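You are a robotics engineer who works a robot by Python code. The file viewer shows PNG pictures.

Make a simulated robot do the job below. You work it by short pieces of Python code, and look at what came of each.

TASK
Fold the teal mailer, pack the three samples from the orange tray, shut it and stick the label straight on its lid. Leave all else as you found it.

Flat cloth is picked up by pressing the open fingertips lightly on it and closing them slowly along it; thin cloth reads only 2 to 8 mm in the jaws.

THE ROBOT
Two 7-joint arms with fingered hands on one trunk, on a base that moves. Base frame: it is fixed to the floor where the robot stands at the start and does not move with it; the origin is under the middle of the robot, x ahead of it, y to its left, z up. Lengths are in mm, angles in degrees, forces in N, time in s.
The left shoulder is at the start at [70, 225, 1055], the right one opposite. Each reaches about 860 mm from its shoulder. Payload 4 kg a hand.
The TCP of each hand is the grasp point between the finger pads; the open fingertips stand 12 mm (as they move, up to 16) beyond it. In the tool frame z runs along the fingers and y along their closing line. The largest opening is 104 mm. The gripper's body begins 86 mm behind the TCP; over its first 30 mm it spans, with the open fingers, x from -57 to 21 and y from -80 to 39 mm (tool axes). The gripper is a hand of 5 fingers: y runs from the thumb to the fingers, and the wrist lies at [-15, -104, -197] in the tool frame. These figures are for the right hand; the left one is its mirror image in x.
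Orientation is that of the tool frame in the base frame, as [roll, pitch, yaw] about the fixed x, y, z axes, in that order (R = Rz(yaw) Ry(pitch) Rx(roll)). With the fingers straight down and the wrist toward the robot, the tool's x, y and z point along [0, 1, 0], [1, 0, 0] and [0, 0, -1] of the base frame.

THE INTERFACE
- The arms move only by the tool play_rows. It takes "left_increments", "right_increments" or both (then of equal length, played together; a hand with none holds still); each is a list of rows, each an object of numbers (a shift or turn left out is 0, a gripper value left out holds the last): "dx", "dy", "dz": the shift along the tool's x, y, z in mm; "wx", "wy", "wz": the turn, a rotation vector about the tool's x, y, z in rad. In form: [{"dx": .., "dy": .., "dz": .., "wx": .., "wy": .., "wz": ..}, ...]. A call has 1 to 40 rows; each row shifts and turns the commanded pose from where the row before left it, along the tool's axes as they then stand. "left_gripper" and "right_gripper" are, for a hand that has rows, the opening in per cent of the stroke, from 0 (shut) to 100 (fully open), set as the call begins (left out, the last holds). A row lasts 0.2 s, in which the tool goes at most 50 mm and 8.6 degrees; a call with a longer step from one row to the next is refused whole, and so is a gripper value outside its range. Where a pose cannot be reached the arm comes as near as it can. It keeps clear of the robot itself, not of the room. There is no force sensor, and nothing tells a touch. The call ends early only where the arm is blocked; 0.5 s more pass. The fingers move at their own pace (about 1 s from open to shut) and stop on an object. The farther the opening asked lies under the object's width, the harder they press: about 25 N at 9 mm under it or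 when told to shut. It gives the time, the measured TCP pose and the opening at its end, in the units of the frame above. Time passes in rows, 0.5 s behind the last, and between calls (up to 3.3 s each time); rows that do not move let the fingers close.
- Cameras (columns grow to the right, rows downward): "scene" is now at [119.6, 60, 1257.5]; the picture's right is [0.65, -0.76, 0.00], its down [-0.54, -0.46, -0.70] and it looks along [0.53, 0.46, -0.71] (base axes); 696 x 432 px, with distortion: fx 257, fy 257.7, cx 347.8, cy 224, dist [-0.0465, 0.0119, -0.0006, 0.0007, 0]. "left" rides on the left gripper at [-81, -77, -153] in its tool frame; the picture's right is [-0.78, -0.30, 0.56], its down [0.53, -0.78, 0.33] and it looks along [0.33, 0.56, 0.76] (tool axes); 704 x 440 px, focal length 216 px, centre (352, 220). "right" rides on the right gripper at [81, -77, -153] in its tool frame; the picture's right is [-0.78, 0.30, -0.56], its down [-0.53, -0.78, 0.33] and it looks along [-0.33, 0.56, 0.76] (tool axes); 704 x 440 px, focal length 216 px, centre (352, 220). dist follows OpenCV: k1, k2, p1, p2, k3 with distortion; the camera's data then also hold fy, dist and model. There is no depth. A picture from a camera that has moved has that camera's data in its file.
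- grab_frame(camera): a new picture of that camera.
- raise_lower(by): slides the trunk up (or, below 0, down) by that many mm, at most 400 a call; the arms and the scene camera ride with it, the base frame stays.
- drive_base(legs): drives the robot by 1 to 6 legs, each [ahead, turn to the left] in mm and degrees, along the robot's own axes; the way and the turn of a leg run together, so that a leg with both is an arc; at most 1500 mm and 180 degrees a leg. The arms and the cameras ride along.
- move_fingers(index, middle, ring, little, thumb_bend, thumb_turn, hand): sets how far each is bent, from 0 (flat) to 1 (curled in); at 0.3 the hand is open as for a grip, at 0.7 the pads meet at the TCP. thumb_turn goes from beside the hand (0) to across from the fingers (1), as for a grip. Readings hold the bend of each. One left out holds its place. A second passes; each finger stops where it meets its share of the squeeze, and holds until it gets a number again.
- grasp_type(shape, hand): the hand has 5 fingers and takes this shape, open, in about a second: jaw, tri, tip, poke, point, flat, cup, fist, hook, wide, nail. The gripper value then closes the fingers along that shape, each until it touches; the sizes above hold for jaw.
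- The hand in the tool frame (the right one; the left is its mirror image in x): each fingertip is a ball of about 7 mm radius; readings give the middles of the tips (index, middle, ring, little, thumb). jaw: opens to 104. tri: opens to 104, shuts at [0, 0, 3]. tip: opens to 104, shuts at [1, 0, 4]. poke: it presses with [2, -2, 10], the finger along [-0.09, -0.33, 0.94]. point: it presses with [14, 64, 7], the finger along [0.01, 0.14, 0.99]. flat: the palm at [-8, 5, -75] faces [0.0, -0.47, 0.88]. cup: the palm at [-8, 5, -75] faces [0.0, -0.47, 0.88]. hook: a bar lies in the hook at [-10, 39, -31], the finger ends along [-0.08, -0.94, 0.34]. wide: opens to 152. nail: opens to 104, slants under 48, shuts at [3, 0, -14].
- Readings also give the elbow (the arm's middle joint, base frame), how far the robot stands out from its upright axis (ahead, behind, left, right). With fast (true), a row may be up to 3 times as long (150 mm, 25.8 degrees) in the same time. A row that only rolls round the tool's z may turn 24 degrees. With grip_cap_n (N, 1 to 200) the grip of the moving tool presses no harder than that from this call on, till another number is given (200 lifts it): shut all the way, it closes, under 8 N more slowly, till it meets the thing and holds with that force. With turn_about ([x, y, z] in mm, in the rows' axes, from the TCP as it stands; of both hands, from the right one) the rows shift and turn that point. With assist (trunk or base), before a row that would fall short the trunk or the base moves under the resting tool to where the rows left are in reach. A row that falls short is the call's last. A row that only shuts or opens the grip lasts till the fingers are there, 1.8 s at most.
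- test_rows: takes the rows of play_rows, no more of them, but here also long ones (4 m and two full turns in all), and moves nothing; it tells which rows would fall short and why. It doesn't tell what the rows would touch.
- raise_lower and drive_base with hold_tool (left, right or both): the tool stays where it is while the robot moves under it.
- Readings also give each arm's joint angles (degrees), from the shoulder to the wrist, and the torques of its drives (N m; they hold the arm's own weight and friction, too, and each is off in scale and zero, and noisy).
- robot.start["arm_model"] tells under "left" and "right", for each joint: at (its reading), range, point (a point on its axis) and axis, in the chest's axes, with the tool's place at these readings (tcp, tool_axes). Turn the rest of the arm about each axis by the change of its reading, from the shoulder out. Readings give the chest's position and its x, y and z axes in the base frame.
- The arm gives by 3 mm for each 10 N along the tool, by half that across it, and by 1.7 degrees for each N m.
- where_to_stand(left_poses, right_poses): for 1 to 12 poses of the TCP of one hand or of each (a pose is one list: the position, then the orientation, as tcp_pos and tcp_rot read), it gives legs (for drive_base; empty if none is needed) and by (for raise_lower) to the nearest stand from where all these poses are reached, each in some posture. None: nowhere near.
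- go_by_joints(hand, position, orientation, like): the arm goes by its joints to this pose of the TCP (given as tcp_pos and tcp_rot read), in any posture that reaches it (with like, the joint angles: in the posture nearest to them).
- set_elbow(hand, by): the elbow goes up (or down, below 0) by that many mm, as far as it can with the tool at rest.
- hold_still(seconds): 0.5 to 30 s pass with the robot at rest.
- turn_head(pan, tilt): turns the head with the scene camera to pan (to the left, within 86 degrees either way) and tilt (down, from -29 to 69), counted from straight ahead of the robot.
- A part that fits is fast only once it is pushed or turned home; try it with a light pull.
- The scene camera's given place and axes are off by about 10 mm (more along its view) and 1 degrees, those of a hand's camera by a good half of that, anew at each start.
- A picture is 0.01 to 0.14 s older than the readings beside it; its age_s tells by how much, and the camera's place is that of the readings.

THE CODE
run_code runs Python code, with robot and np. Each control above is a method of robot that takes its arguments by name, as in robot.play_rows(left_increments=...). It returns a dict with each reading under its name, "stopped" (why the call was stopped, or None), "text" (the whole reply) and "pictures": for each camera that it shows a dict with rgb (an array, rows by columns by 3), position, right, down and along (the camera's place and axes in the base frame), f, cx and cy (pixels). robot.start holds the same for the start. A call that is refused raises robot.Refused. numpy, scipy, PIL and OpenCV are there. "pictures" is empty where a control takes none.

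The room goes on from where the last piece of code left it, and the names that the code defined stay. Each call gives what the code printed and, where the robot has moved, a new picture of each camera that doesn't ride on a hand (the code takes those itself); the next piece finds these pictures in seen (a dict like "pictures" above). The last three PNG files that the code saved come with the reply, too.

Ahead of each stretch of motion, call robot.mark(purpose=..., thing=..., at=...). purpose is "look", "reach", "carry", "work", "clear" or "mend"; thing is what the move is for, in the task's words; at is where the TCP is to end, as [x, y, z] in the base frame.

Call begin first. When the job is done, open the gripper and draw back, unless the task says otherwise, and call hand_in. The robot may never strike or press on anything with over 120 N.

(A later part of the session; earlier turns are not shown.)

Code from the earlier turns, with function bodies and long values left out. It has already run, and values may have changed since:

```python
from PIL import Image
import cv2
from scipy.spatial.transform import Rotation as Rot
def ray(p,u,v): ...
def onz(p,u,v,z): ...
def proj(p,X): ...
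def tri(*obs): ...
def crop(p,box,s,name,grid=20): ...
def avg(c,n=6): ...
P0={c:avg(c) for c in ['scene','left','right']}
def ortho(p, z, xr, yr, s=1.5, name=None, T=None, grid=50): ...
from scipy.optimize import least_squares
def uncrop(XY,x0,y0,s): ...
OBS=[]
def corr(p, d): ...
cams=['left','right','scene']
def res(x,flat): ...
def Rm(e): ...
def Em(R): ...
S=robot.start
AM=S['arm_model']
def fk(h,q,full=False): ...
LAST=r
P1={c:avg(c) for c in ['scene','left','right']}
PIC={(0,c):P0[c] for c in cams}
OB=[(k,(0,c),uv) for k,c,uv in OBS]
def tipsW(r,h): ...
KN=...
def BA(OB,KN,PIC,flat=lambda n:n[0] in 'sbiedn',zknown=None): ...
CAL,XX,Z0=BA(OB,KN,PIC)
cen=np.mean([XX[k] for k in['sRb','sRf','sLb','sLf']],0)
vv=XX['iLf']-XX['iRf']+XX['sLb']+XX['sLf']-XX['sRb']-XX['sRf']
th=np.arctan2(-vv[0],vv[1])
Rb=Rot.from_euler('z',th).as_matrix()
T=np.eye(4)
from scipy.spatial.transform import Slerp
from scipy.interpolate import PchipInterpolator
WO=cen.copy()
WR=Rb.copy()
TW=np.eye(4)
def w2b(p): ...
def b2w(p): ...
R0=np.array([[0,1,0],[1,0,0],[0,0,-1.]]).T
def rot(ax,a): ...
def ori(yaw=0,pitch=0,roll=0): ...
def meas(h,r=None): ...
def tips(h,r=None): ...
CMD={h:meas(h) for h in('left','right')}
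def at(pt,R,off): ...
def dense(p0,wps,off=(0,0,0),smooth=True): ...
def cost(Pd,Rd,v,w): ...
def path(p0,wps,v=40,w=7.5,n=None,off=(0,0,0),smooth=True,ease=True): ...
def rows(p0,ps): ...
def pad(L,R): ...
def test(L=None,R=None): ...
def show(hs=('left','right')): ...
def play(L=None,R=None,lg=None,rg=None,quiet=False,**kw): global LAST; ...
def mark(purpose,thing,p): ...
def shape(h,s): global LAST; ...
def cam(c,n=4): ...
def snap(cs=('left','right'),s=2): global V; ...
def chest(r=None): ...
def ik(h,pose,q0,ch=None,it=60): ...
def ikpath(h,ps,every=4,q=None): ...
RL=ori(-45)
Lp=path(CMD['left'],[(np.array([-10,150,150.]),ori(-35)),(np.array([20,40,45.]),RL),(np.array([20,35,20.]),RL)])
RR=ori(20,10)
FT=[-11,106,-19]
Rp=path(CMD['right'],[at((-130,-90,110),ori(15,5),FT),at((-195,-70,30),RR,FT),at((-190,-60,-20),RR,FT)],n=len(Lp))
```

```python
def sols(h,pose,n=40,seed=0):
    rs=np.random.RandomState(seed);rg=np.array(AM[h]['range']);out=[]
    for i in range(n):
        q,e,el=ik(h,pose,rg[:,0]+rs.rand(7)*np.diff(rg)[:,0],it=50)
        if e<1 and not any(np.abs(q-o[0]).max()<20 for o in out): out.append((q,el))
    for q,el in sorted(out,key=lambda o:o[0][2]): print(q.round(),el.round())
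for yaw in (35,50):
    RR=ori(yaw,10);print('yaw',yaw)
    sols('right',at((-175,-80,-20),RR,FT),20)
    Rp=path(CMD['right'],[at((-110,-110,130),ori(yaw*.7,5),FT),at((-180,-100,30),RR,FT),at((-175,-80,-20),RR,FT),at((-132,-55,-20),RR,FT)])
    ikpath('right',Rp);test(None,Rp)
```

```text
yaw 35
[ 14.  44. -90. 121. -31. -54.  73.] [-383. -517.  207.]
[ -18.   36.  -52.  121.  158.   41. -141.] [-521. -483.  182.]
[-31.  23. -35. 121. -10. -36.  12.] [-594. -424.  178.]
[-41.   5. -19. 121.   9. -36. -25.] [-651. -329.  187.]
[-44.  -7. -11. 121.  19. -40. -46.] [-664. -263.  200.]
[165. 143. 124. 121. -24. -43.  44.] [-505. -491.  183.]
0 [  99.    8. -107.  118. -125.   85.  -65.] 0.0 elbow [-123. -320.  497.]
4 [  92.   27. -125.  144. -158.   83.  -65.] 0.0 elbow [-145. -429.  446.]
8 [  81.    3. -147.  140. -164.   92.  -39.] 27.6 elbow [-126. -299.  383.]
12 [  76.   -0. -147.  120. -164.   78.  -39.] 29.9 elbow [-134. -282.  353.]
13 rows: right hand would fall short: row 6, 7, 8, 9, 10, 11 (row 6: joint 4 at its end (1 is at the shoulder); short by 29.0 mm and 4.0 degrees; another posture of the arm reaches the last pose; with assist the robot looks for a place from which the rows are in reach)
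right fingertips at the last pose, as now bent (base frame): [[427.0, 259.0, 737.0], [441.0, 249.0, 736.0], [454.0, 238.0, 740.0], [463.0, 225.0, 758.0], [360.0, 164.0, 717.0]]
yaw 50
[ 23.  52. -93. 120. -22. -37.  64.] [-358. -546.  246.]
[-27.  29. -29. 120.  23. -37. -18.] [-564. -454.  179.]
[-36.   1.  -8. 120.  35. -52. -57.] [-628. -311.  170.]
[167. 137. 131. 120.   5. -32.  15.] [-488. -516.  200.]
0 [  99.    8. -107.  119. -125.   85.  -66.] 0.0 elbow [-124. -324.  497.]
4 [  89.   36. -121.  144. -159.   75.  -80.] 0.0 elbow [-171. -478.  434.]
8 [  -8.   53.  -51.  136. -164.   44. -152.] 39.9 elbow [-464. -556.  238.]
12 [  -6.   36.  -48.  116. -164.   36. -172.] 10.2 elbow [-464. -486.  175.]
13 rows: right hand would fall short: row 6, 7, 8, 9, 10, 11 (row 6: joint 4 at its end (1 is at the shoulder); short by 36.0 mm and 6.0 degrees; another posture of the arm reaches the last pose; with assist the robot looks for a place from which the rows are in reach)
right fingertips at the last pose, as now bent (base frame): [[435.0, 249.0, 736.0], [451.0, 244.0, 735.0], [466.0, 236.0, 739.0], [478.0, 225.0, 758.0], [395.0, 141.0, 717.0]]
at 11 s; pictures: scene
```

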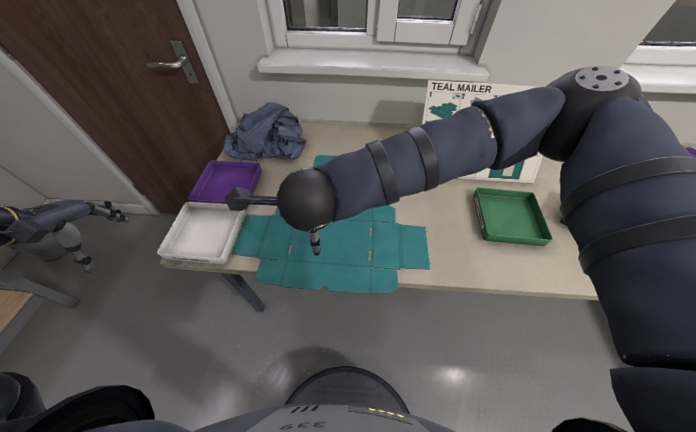

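```python
RR=ori(35,10)
g=at((-185,-95,70),RR,FT)
qg,e,el=ik('right',g,[20,50,-80,125,-35,-50,55]);print(qg.round(),e,el.round(),g[0].round())
q0=np.array(LAST['right_joint angles']);cp,cR=chest()
for t in np.linspace(0,1,7):
    P,RT=fk('right',q0+(qg-q0)*t);print((cp+cR@P).round(),(cR@RT)[:,2].round(2))
def gbj(h,g,like):
    global LAST
    LAST=robot.go_by_joints(hand=h,position=[float(x) for x in w2b(g[0])],orientation=[float(x) for x in Em(WR@g[1])],like=[float(x) for x in like])
    CMD[h]=g;print(LAST['stopped'],LAST['time_s']);show([h])
mark('reach','teal mailer front wall',g[0])
gbj('right',g,qg)
shape('right','flat')
snap(['right'])
```

```text
[  6.  50. -78. 140. -24. -62.  58.] 0.0011821991431664003 [-418. -542.  225.] [-274. -144.   33.]
[-91.   3. 208.] [ 0.  0. -1.]
[-233.   57.  166.] [-0.57  0.52 -0.64]
[-307.   96.  222.] [-0.49  0.87  0.06]
[-280.   97.  274.] [0.17 0.92 0.34]
[-213.   51.  244.] [ 0.71  0.7  -0.03]
[-197.  -34.  141.] [ 0.66  0.37 -0.65]
[-274. -144.   33.] [ 0.14  0.1  -0.98]
None 14.8
right tcp [-273.6 -142.4   32.1] err [ 0.6  1.5 -0.8] rot err [ 0.1  0.2 -0.2] open 103.7 jaw elbow [-426. -542.  222.]
   tips [[-229.2, -104.8, 39.5], [-218.6, -117.1, 38.4], [-209.6, -131.9, 42.5], [-205.3, -147.6, 60.1], [-321.6, -175.3, 18.9]]
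   q [3.2, 49.5, -75.2, 139.5, -23.1, -61.2, 56.6] tau [2.33, 5.12, 2.59, 6.58, -0.72, 0.45, 0.02]
right flat [[11.3, 92.3, -19.6], [-9.6, 101.4, -14.8], [-31.6, 92.1, -18.1], [-52.9, 72.1, -30.7], [45.4, 53.4, -45.3]] [0.02, 0.04, 0.06, 0.05, 0.34, 0.16] 0.0
at 16 s; pictures: scene, right.png
```

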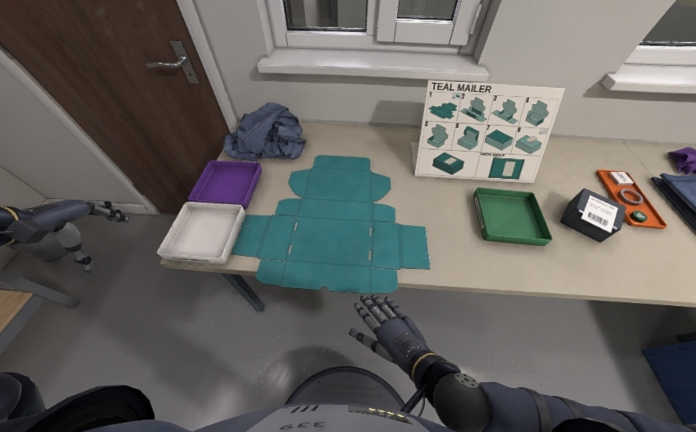

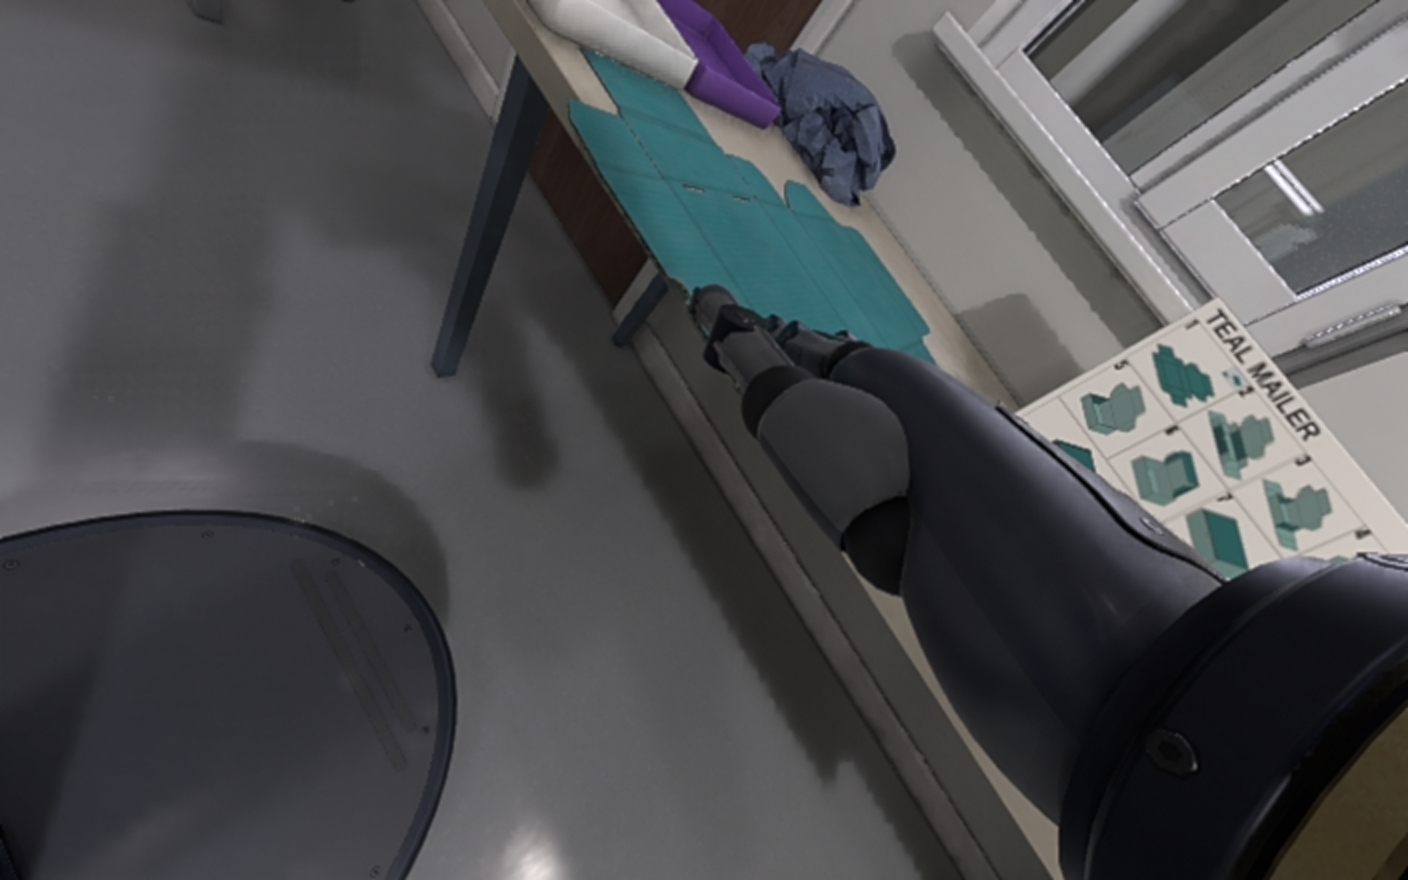

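```python
crop(V['scene'],(410,70,696,250),5,'c.png')
RING=np.array([-31.6,92.1,-18.1])
RL=ori(-45)
Lp=path(CMD['left'],[(np.array([-10,150,150.]),ori(-35)),(np.array([20,40,50.]),RL),(np.array([20,35,19.]),RL)])
Rp=path(CMD['right'],[at((-178,-95,10),RR,RING),at((-168,-88,-22),RR,RING),at((-133,-70,-22),RR,RING)],n=len(Lp))
test(Lp,Rp)
mark('reach','teal mailer',Lp[-1][0])
play(Lp,Rp,lg=60)
snap(['left','right'])
```

```text
15 rows: every row is in reach
left fingertips at the last pose, as now bent (base frame): [[636.0, 380.0, 802.0], [645.0, 395.0, 801.0], [654.0, 409.0, 805.0], [658.0, 424.0, 824.0], [536.0, 441.0, 803.0]]
right fingertips at the last pose, as now bent (base frame): [[438.0, 296.0, 766.0], [460.0, 291.0, 763.0], [471.0, 269.0, 764.0], [474.0, 239.0, 773.0], [383.0, 283.0, 784.0]]
t 19.2 rows 15 chest z 1236.2
left tcp [20.4 33.1 18.7] err [ 0.4 -1.9 -0.3] rot err [-0. -0.  0.] open 62.3 jaw elbow [-249.  342.  281.]
   tips [[43.2, 2.0, 14.6], [55.4, 15.2, 14.3], [66.9, 25.4, 18.2], [79.2, 33.8, 30.9], [-7.0, 59.7, 16.0]]
   q [50.2, 38.0, -74.9, 90.6, 54.8, -43.1, 7.1] tau [15.84, 3.31, 5.62, 2.31, -0.21, 1.07, 0.06]
right tcp [-223.3  -94.2  -57.1] err [-0.4  0.1 -1.3] rot err [ 0.   0.1 -0.3] open 0.0 flat elbow [-403. -482.  175.]
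   tips [[-157.7, -35.1, -21.9], [-134.1, -45.4, -20.1], [-128.3, -68.6, -16.5], [-138.1, -102.0, -12.6], [-206.0, -33.8, -0.3]]
   q [8.0, 36.0, -75.0, 116.3, -21.6, -51.6, 57.6] tau [4.45, 2.5, 2.98, 6.19, -0.86, 0.57, 0.07]
at 19 s; pictures: scene, c.png, left.png, right.png
```

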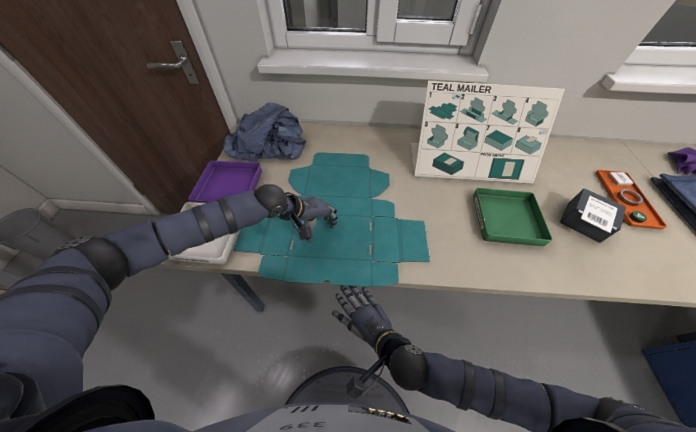

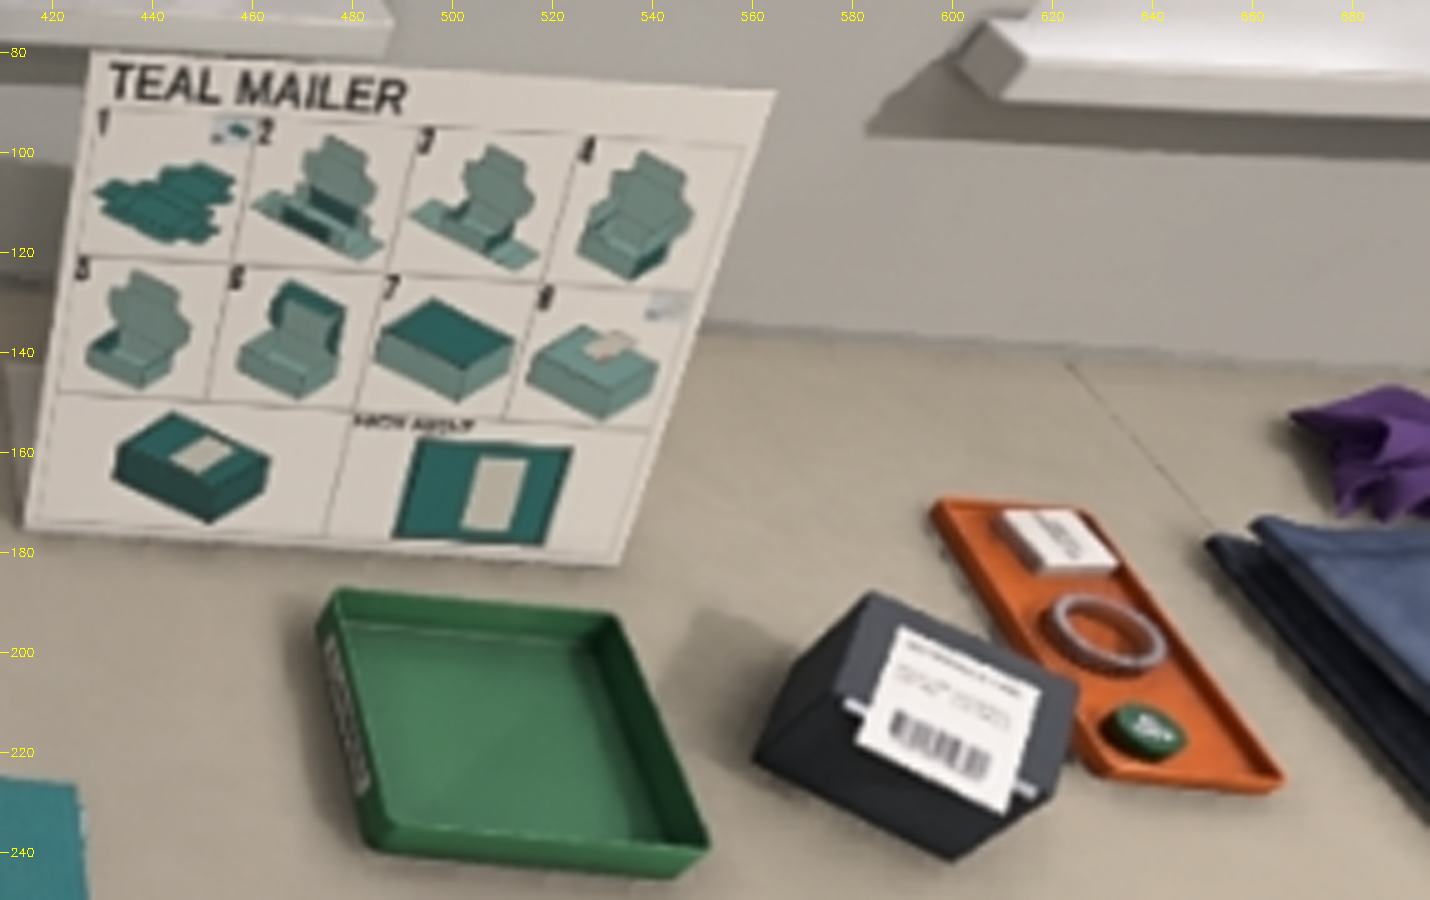

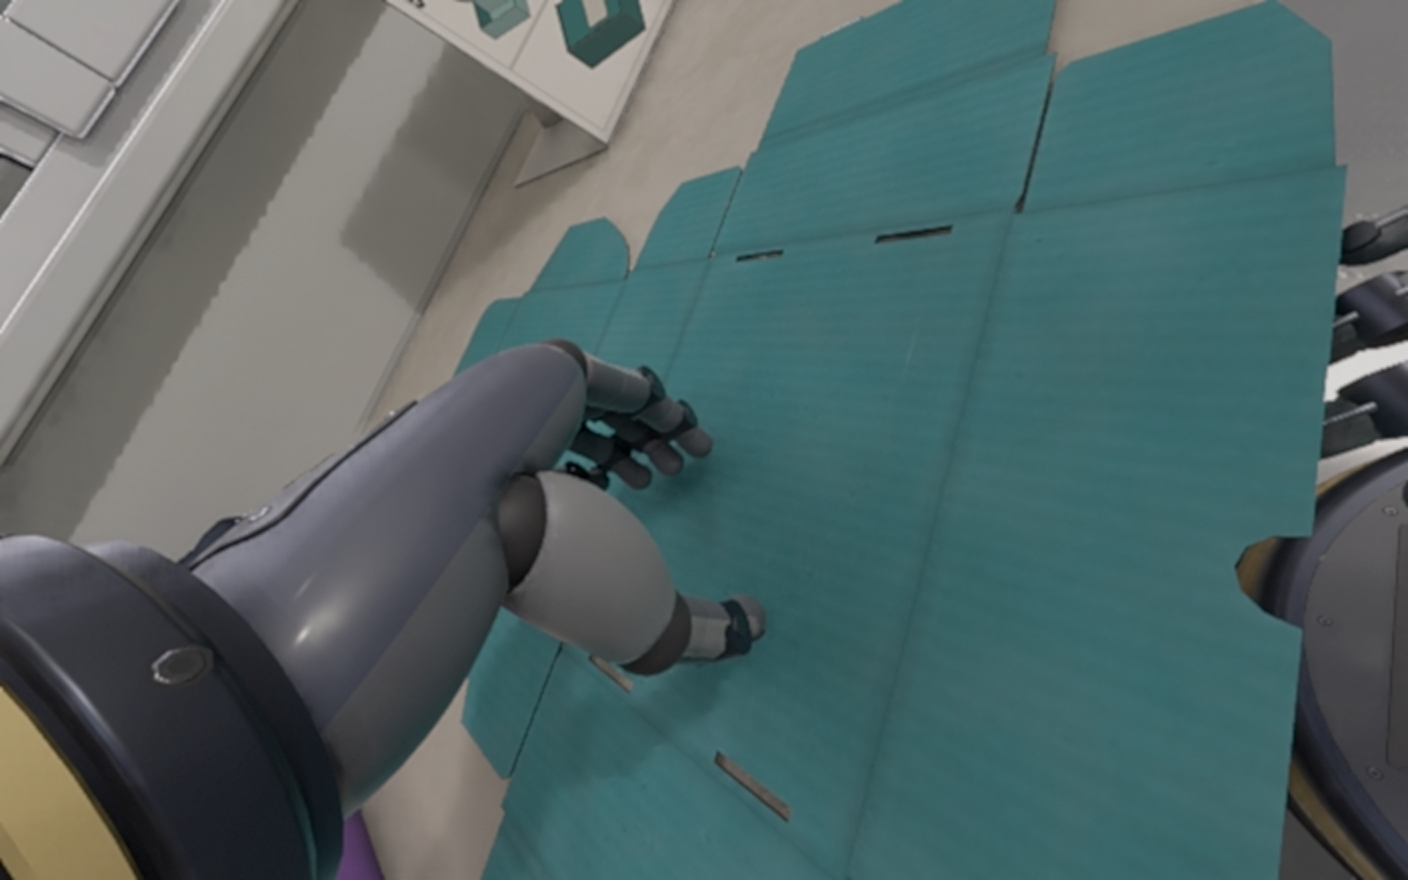

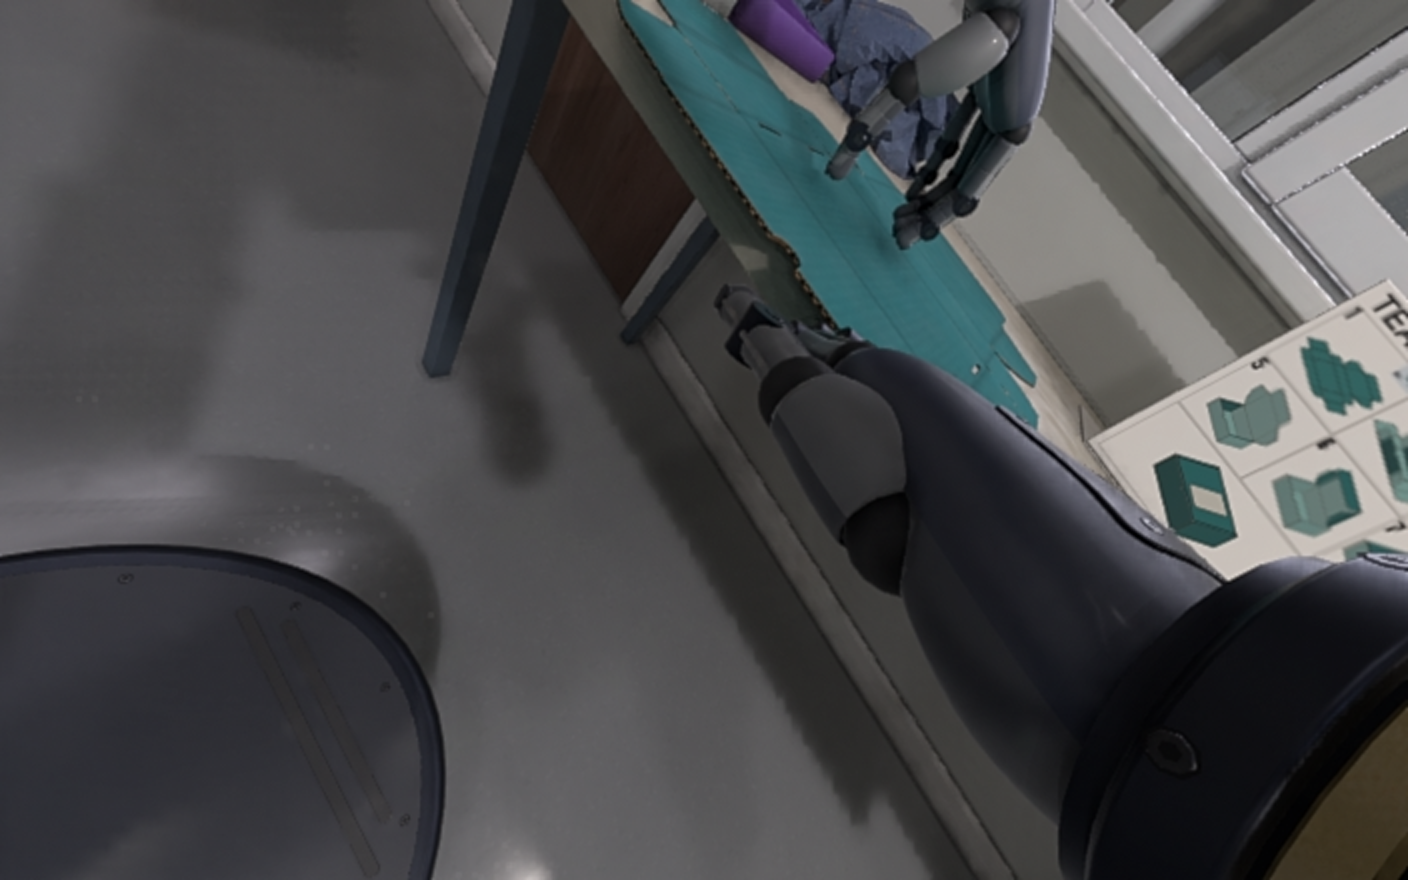

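```python
print(LAST['right_fingertips'],LAST['right_bend'])
ortho(V['left'],0,(-200,380),(-330,400),1.9,'a.png')
ortho(V['scene'],0,(-200,420),(-400,500),1.5,'b.png')
crop(V['right'],(340,100,460,200),10,'c.png')
```

```text
[[11.3, 92.3, -19.6], [-10.6, 106.0, -19.1], [-33.0, 98.3, -24.1], [-54.8, 72.3, -32.7], [39.9, 57.6, -47.5]] [0.02, 0.0, 0.0, 0.03, 0.32, 0.0]
at 19 s; pictures: a.png, b.png, c.png
```

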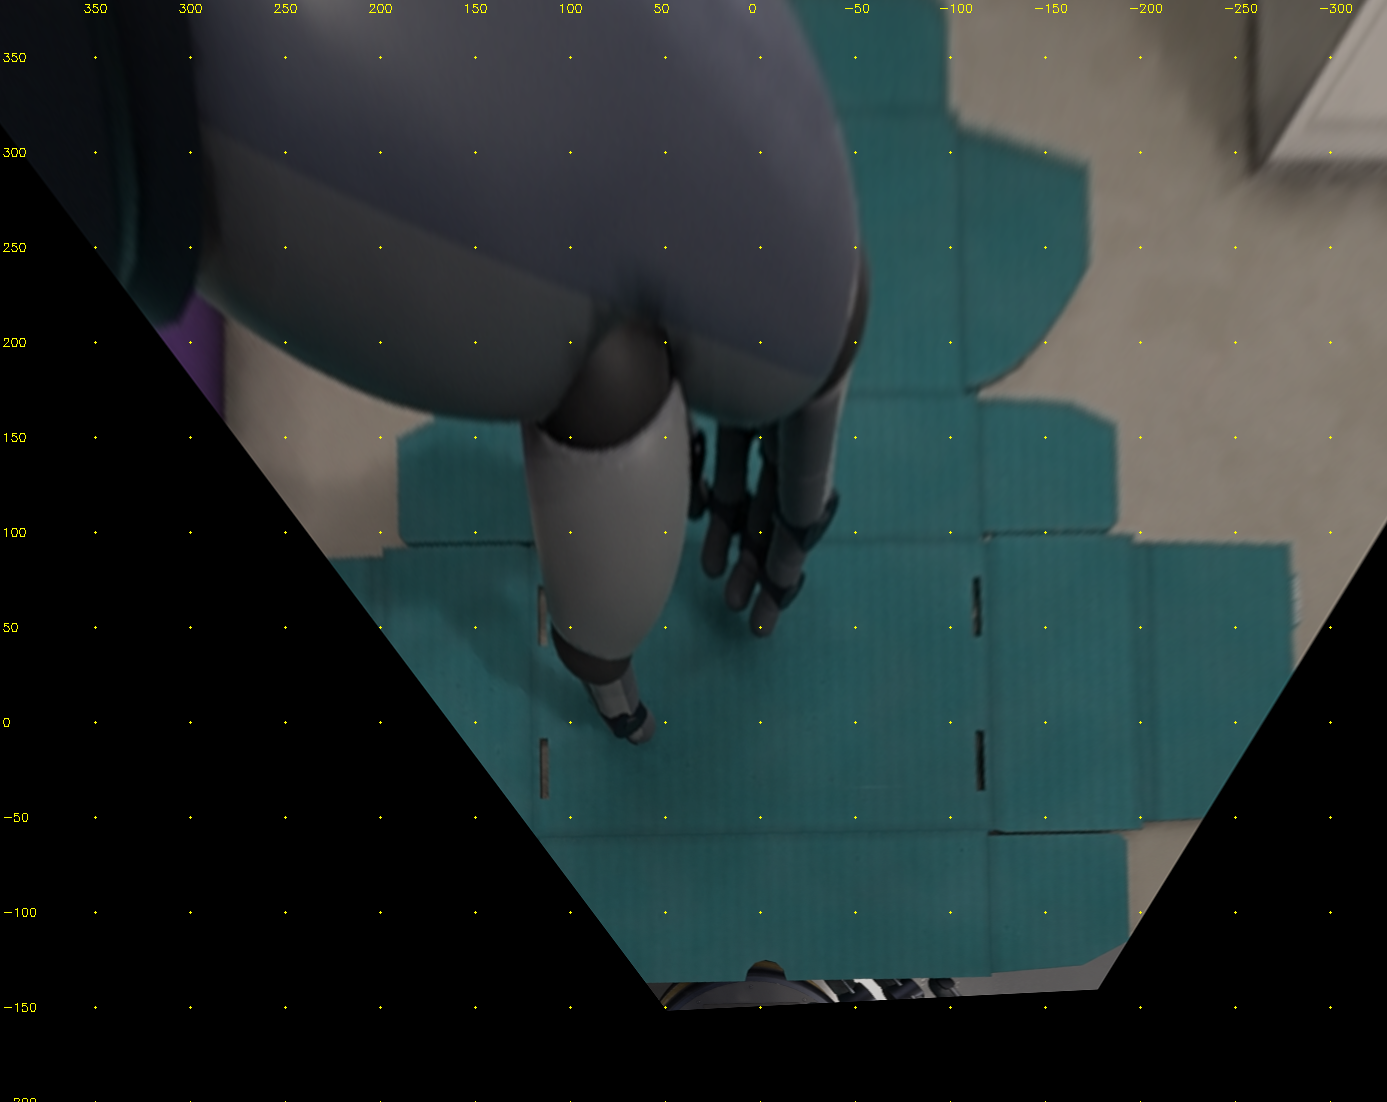

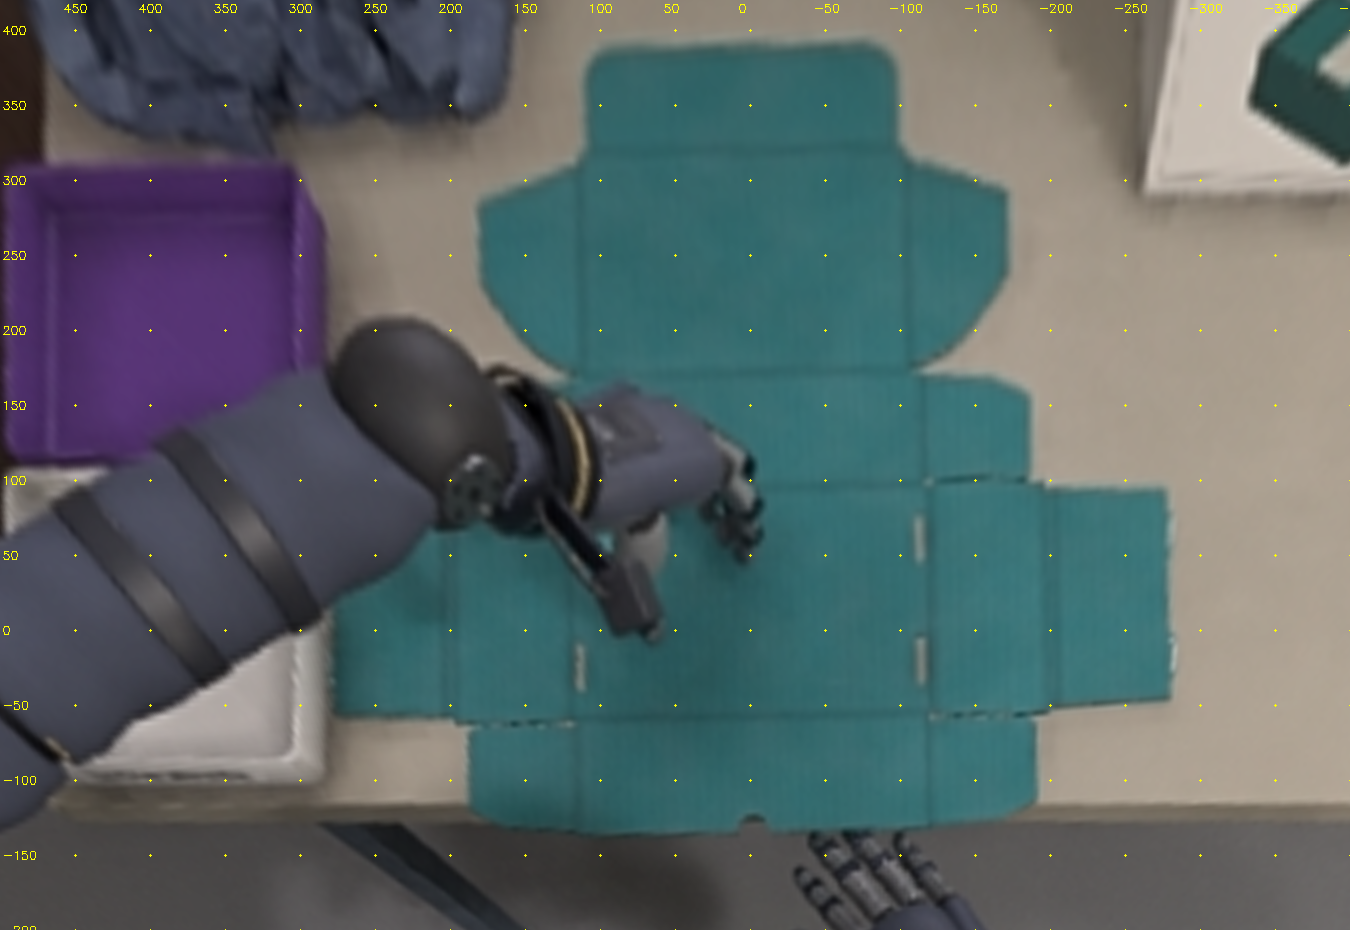

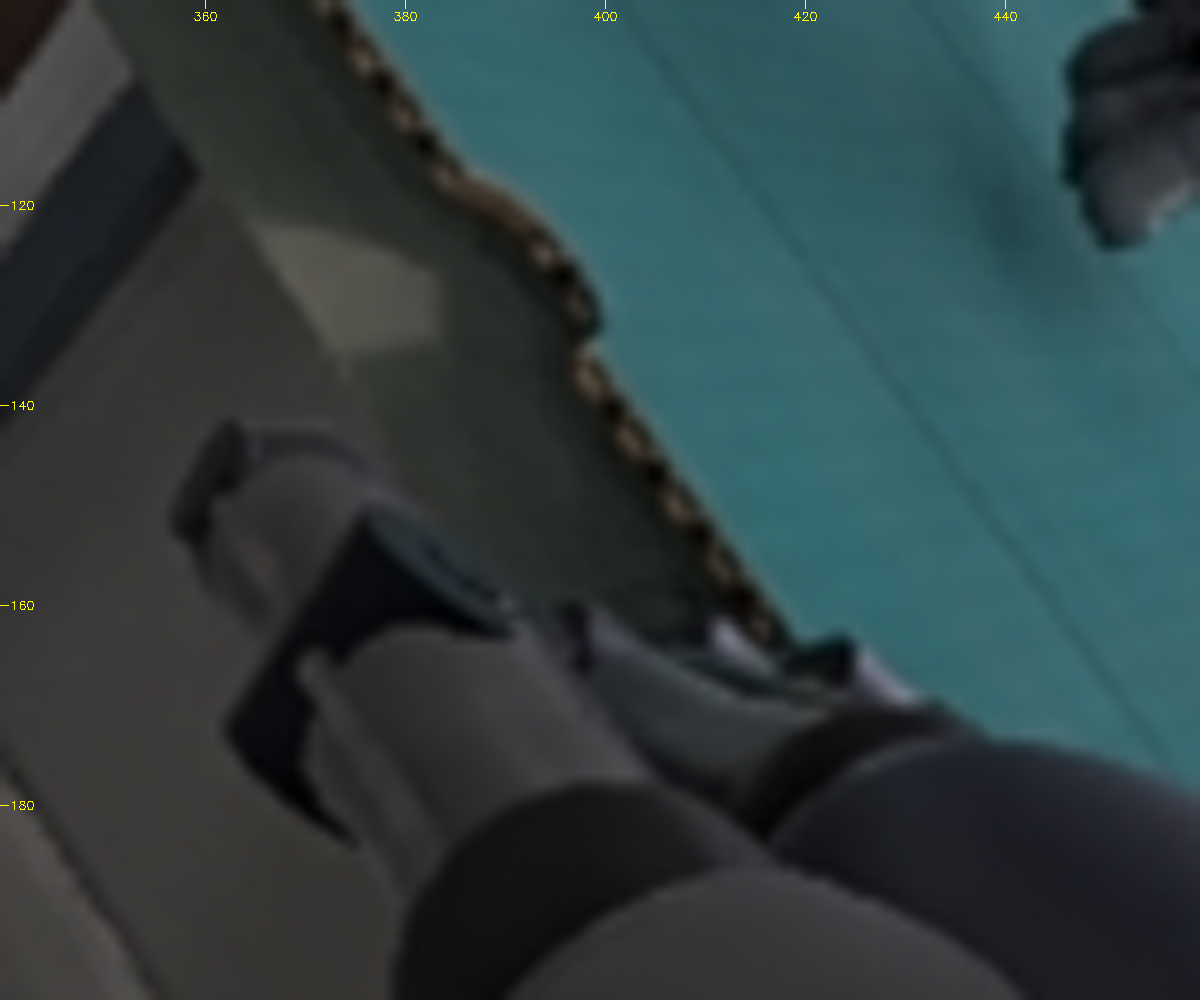

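```python
Lp=path(CMD['left'],[(np.array([40,35,16.]),RL)],n=2)+path((np.array([40,35,16.]),RL),[(np.array([40,35,8.]),RL)],n=2)
mark('work','teal mailer: pin its floor',Lp[-1][0])
play(Lp)
print(LAST['left_fingertips'],LAST['left_bend'])
snap(['left'])
```

```text
t 20.3 rows 4 chest z 1236.2
left tcp [41.2 33.2 10. ] err [ 1.2 -1.8  2. ] rot err [-0.1 -0.1 -0.1] open 62.2 jaw elbow [-240.  327.  276.]
   tips [[64.0, 2.2, 6.0], [76.2, 15.3, 5.7], [87.7, 25.5, 9.6], [100.0, 33.9, 22.3], [13.9, 59.9, 7.2]]
   q [51.0, 35.3, -74.9, 84.3, 58.1, -41.4, 2.4] tau [15.52, 2.92, 4.9, 2.09, -0.08, 0.96, -0.11]
right tcp [-223.5  -94.1  -57. ] err [-0.6  0.2 -1.2] rot err [ 0.   0.1 -0.3] open 0.0 flat elbow [-403. -482.  175.]
   tips [[-157.9, -35.0, -21.8], [-134.3, -45.3, -20.0], [-129.4, -67.5, -16.7], [-138.3, -101.9, -12.5], [-206.2, -33.8, -0.2]]
   q [7.9, 36.0, -75.0, 116.4, -21.7, -51.6, 57.6] tau [4.55, 2.24, 2.7, 5.75, -0.81, 0.61, 0.08]
[[-5.8, 38.1, 4.1], [12.1, 37.4, 4.4], [27.5, 38.3, 0.5], [42.1, 41.1, -12.2], [-0.5, -38.2, 2.7]] [0.46, 0.46, 0.46, 0.46, 0.46, 0.99]
at 20 s; pictures: scene, left.png
```

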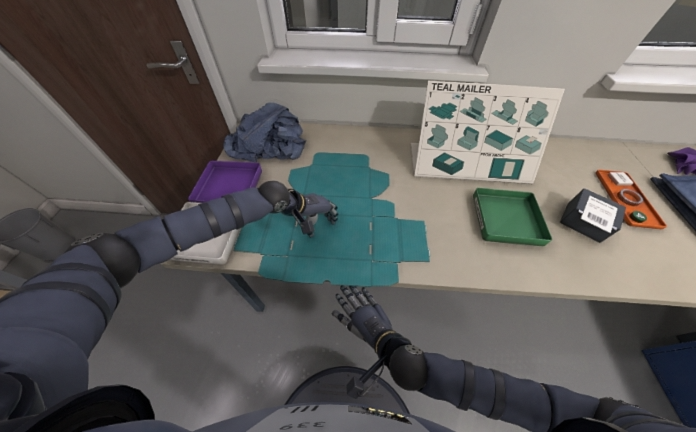

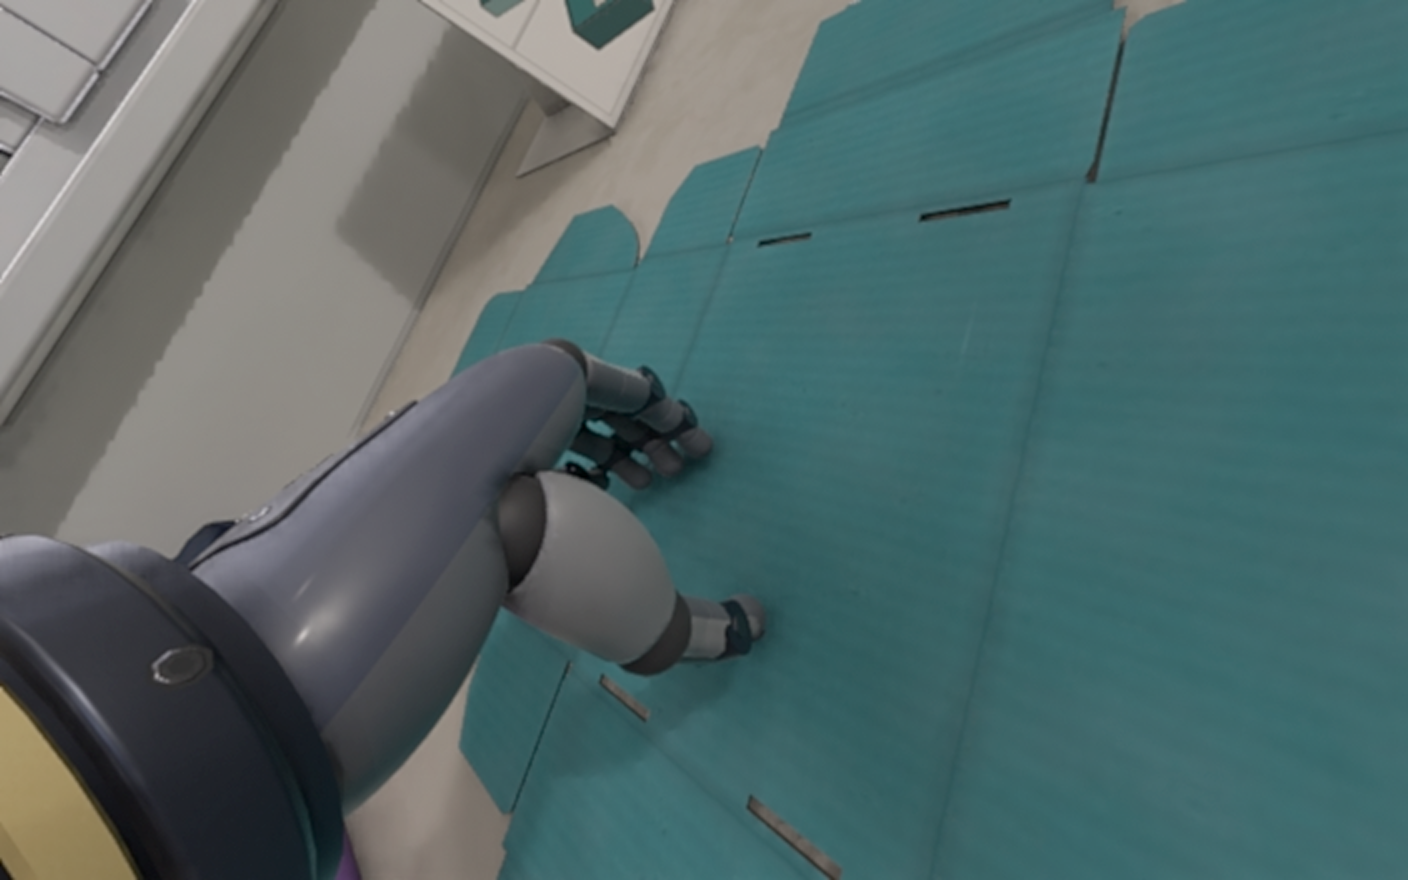

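```python
RING=np.array([-33,98.3,-24.1])
hu=-57.5
def arcF(phi,rho,v=-68): return np.array([hu-rho*np.cos(np.radians(phi)),v,-1.5+rho*np.sin(np.radians(phi))])
w=[(-128.5,-68,0),(-126,-68,12)]+[arcF(30,63),arcF(45,59),arcF(60,58),arcF(75,58),arcF(90,58),arcF(101,58),arcF(112,58)]
Rp=path(CMD['right'],[at(x,RR,RING) for x in w],v=14)
Lp=[(np.array([40,35,6.5]),RL)]
test(Lp,Rp)
mark('work','teal mailer: fold the front wall',Rp[-1][0])
play(Lp,Rp)
snap(['left'])
```

```text
11 rows: every row is in reach
left fingertips at the last pose, as now bent (base frame): [[637.0, 396.0, 789.0], [646.0, 411.0, 789.0], [654.0, 424.0, 793.0], [663.0, 437.0, 805.0], [572.0, 437.0, 790.0]]
right fingertips at the last pose, as now bent (base frame): [[526.0, 323.0, 833.0], [552.0, 319.0, 836.0], [563.0, 300.0, 838.0], [564.0, 265.0, 843.0], [479.0, 309.0, 854.0]]
t 22.9 rows 11 chest z 1235.2
left tcp [40.8 33.8  9.6] err [ 0.8 -1.2  3.1] rot err [-0.1 -0.1 -0.1] open 64.7 jaw elbow [-243.  330.  276.]
   tips [[64.1, 1.5, 5.7], [76.7, 13.6, 6.3], [87.4, 26.1, 9.2], [99.7, 34.4, 21.9], [10.8, 64.5, 5.9]]
   q [51.0, 35.4, -74.8, 84.6, 58.0, -41.5, 2.6] tau [14.45, 3.76, 4.49, 1.74, -0.26, 0.46, -0.09]
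right tcp [-130.1  -93.1   11.9] err [0.5 1.  0.4] rot err [-0.  0.  0.] open 0.0 flat elbow [-329. -479.  197.]
   tips [[-64.9, -33.6, 47.2], [-40.9, -44.3, 48.3], [-36.1, -67.3, 52.7], [-45.0, -100.4, 56.7], [-113.3, -32.6, 68.7]]
   q [23.5, 36.3, -71.1, 119.2, 0.4, -56.4, 48.6] tau [7.12, 2.3, 4.54, 5.28, -0.87, 0.73, 0.06]
at 23 s; pictures: scene, left.png
```

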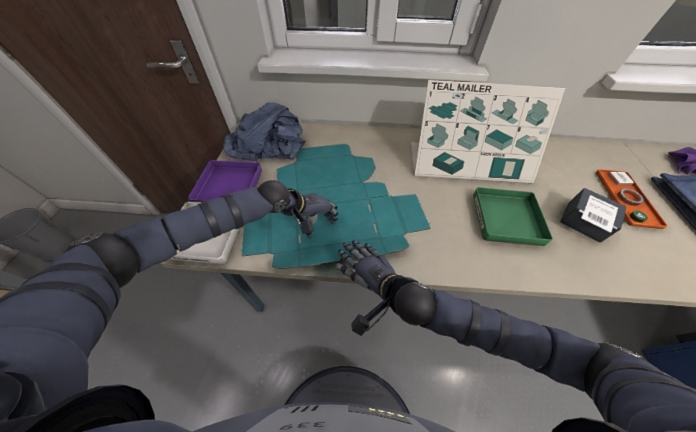

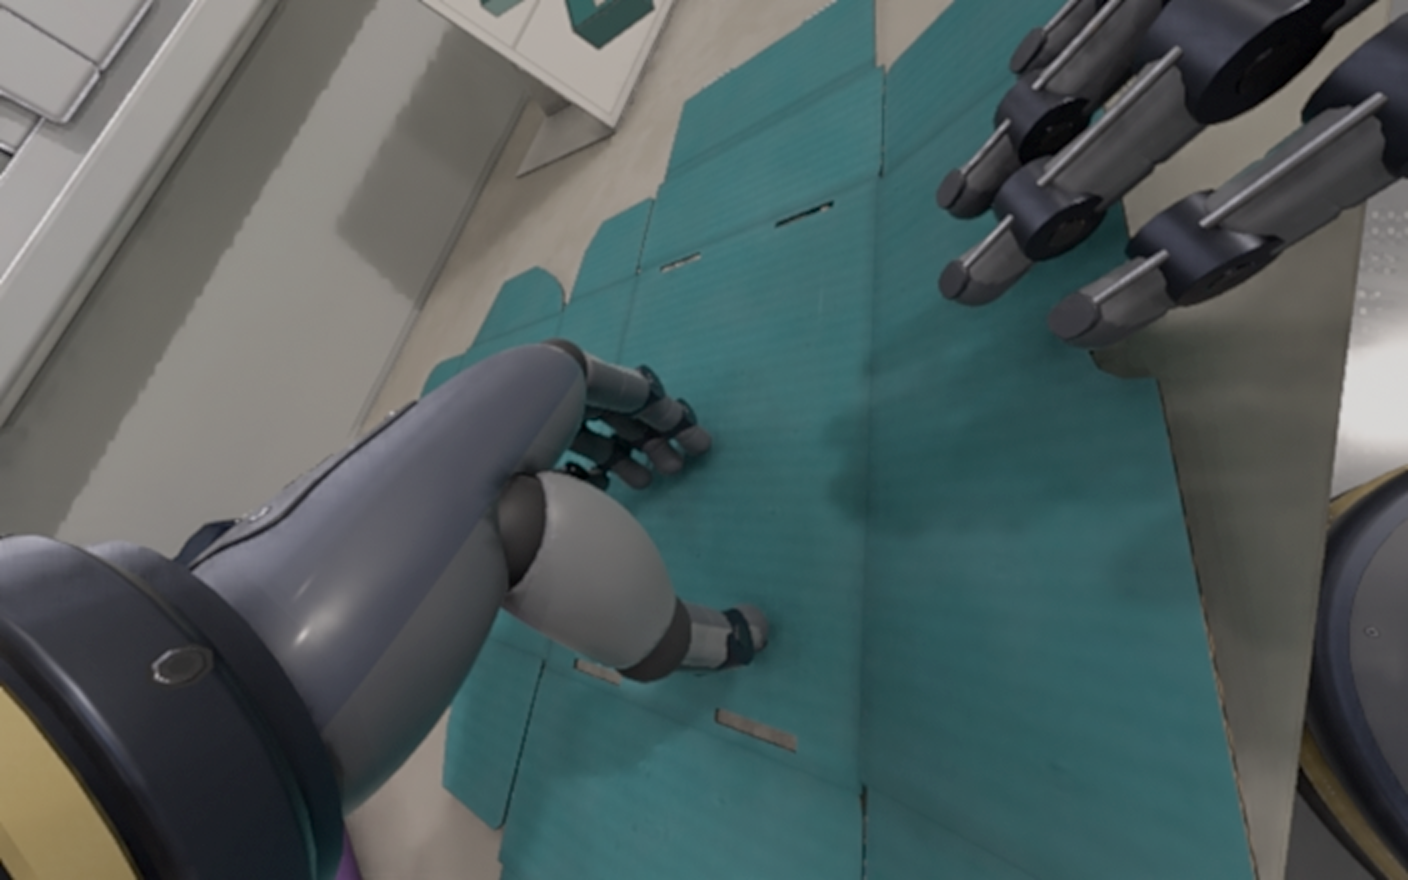

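```python
def H(R=None,t=(0,0,0)):
    T=np.eye(4);T[:3,3]=t
    if R is not None:T[:3,:3]=R
    return T
def hinge(pt,ax,a):
    R=Rot.from_rotvec(np.array(ax,float)*np.radians(a)).as_matrix();pt=np.array(pt,float);return H(R,pt-R@pt)
HZ=-1.5
def mir(P): return [(a,-b) for a,b in P]
earF=[(-80,117),(-80,188),(-134,188),(-147,166),(-150,117)];earB=[(-a,b) for a,b in earF]
dust=[(156,109),(163,130),(185,155),(218,176),(271,176),(295,109)]
outer=[(-77,120),(-77,197),(77,197),(77,120)];spine=[(-73,197),(-73,204),(73,204),(73,197)];inner=[(-73,204),(-70,278),(70,278),(73,204)]
PAN={'base':(None,None,None,[(-76.5,-120),(-76.5,120),(76.5,120),(76.5,-120)]),
'F':('base',(-76.5,0),(0,1,0),[(-76.5,-117),(-152,-117),(-152,-11),(-142,0),(-152,11),(-152,117),(-76.5,117)]),
'B':('base',(76.5,0),(0,-1,0),[(76.5,-117),(153,-117),(153,117),(76.5,117)]),
'lid':('B',(153,0),(0,-1,0),[(153,-109),(302,-109),(302,109),(153,109)]),
'tuck':('lid',(302,0),(0,-1,0),[(302,-104),(358,-104),(372,-90),(372,90),(358,104),(302,104)])}
for sd,sg in(('L',1),('R',-1)):
    m=(lambda P:P) if sg>0 else mir
    PAN['eF'+sd]=('F',(0,117*sg),(sg,0,0),m(earF));PAN['eB'+sd]=('B',(0,117*sg),(sg,0,0),m(earB));PAN['d'+sd]=('lid',(0,109*sg),(sg,0,0),m(dust))
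    PAN['o'+sd]=('base',(0,120*sg),(sg,0,0),m(outer));PAN['s'+sd]=('o'+sd,(0,197*sg),(sg,0,0),m(spine));PAN['i'+sd]=('s'+sd,(0,204*sg),(sg,0,0),m(inner))
BX=dict(u=18,v=0,yaw=1,z=0,pitch=0,roll=0,**{k:0 for k in PAN if k!='base'})
def frames(b):
    T={'base':H(rot('z',b['yaw'])@rot('y',-b['pitch'])@rot('x',b['roll']),(b['u'],b['v'],b['z']))}
    for k,(par,pt,ax,_) in PAN.items():
        if par: T[k]=T[par]@hinge((*pt,HZ),ax,b[k])
    return T
def bp(b,pan,a,c,z=0): return (frames(b)[pan]@np.array([a,c,z,1.]))[:3]
def overlay(p,b,name,s=2,box=None,gam=0.8,extra=None):
    x0,y0,x1,y1=box or (0,0,p['rgb'].shape[1],p['rgb'].shape[0])
    im=cv2.resize((255*(p['rgb'][y0:y1,x0:x1]/255.)**gam).astype(np.uint8),None,fx=s,fy=s,interpolation=cv2.INTER_CUBIC);im=np.ascontiguousarray(im)
    if b:
      T=frames(b)
      polys=[(k,v[3]) for k,v in PAN.items()]+[('base',[(su*40-16,sv*111),(su*40+16,sv*111),(su*40+16,sv*116),(su*40-16,sv*116)]) for su in(1,-1) for sv in(1,-1)]
      for k,poly in polys:
        P=np.array([(a,c,0,1.) for a,c in poly])@T[k].T;P=P[:,:3]
        for A,B in zip(P,np.roll(P,-1,0)):
            Q=A+np.linspace(0,1,max(2,int(np.linalg.norm(B-A)/4)))[:,None]*(B-A)
            ok=(Q-p['position'])@p['along']>0.3*np.linalg.norm(Q-p['position'],axis=1)
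            if ok.any():
                for u,v in proj(p,Q[ok]): cv2.circle(im,(int(round((u-x0+.5)*s-.5)),int(round((v-y0+.5)*s-.5))),0 if s<3 else 1,(255,60,60),-1)
    if extra is not None:
        for u,v in proj(p,extra): cv2.circle(im,(int(round((u-x0+.5)*s-.5)),int(round((v-y0+.5)*s-.5))),3,(255,255,0),1)
    Image.fromarray(im).save(name)
def fit(b,free,obs):
    # obs: (picture,panel,a,c,(px,py))
    def res(x):
        bb=dict(b);bb.update(zip(free,x));T=frames(bb)
        return np.concatenate([proj(p,(T[k]@np.array([a,c,0,1.]))[:3])[0]-uv for p,k,a,c,uv in obs]+[(x-np.array([b[f] for f in free]))*0.003])
    s=least_squares(res,[b[f] for f in free],loss='soft_l1');bb=dict(b);bb.update(zip(free,[round(float(x),1) for x in s.x]))
    print({f:bb[f] for f in free},'res',np.linalg.norm(s.fun[:2*len(obs)].reshape(-1,2),axis=1).round(1));return bb
u2=lambda x,y:uncrop((x,y),0,0,2)
L=V['left']
BX=fit(BX,['u','v','yaw','F'],[(L,'base',40,-113.5,u2(681,262)),(L,'base',-40,-113.5,u2(804,214)),(L,'base',-40,113.5,u2(756,731)),(L,'base',-77,118,u2(864,790)),(L,'base',-77,-118,u2(881,173)),(L,'F',-152,11,u2(1158,378)),(L,'F',-152,-11,u2(1130,235))][:6])
overlay(L,BX,'a.png');overlay(V['scene'],BX,'b.png',5,(180,120,460,300));overlay(V['right'],BX,'c.png')
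```

```text
{'u': 62.7, 'v': -7.2, 'yaw': 14.4, 'F': 23.5} res [0.7 1.2 0.7 1.8 3.3 0.7]
at 23 s; pictures: a.png, b.png, c.png
```

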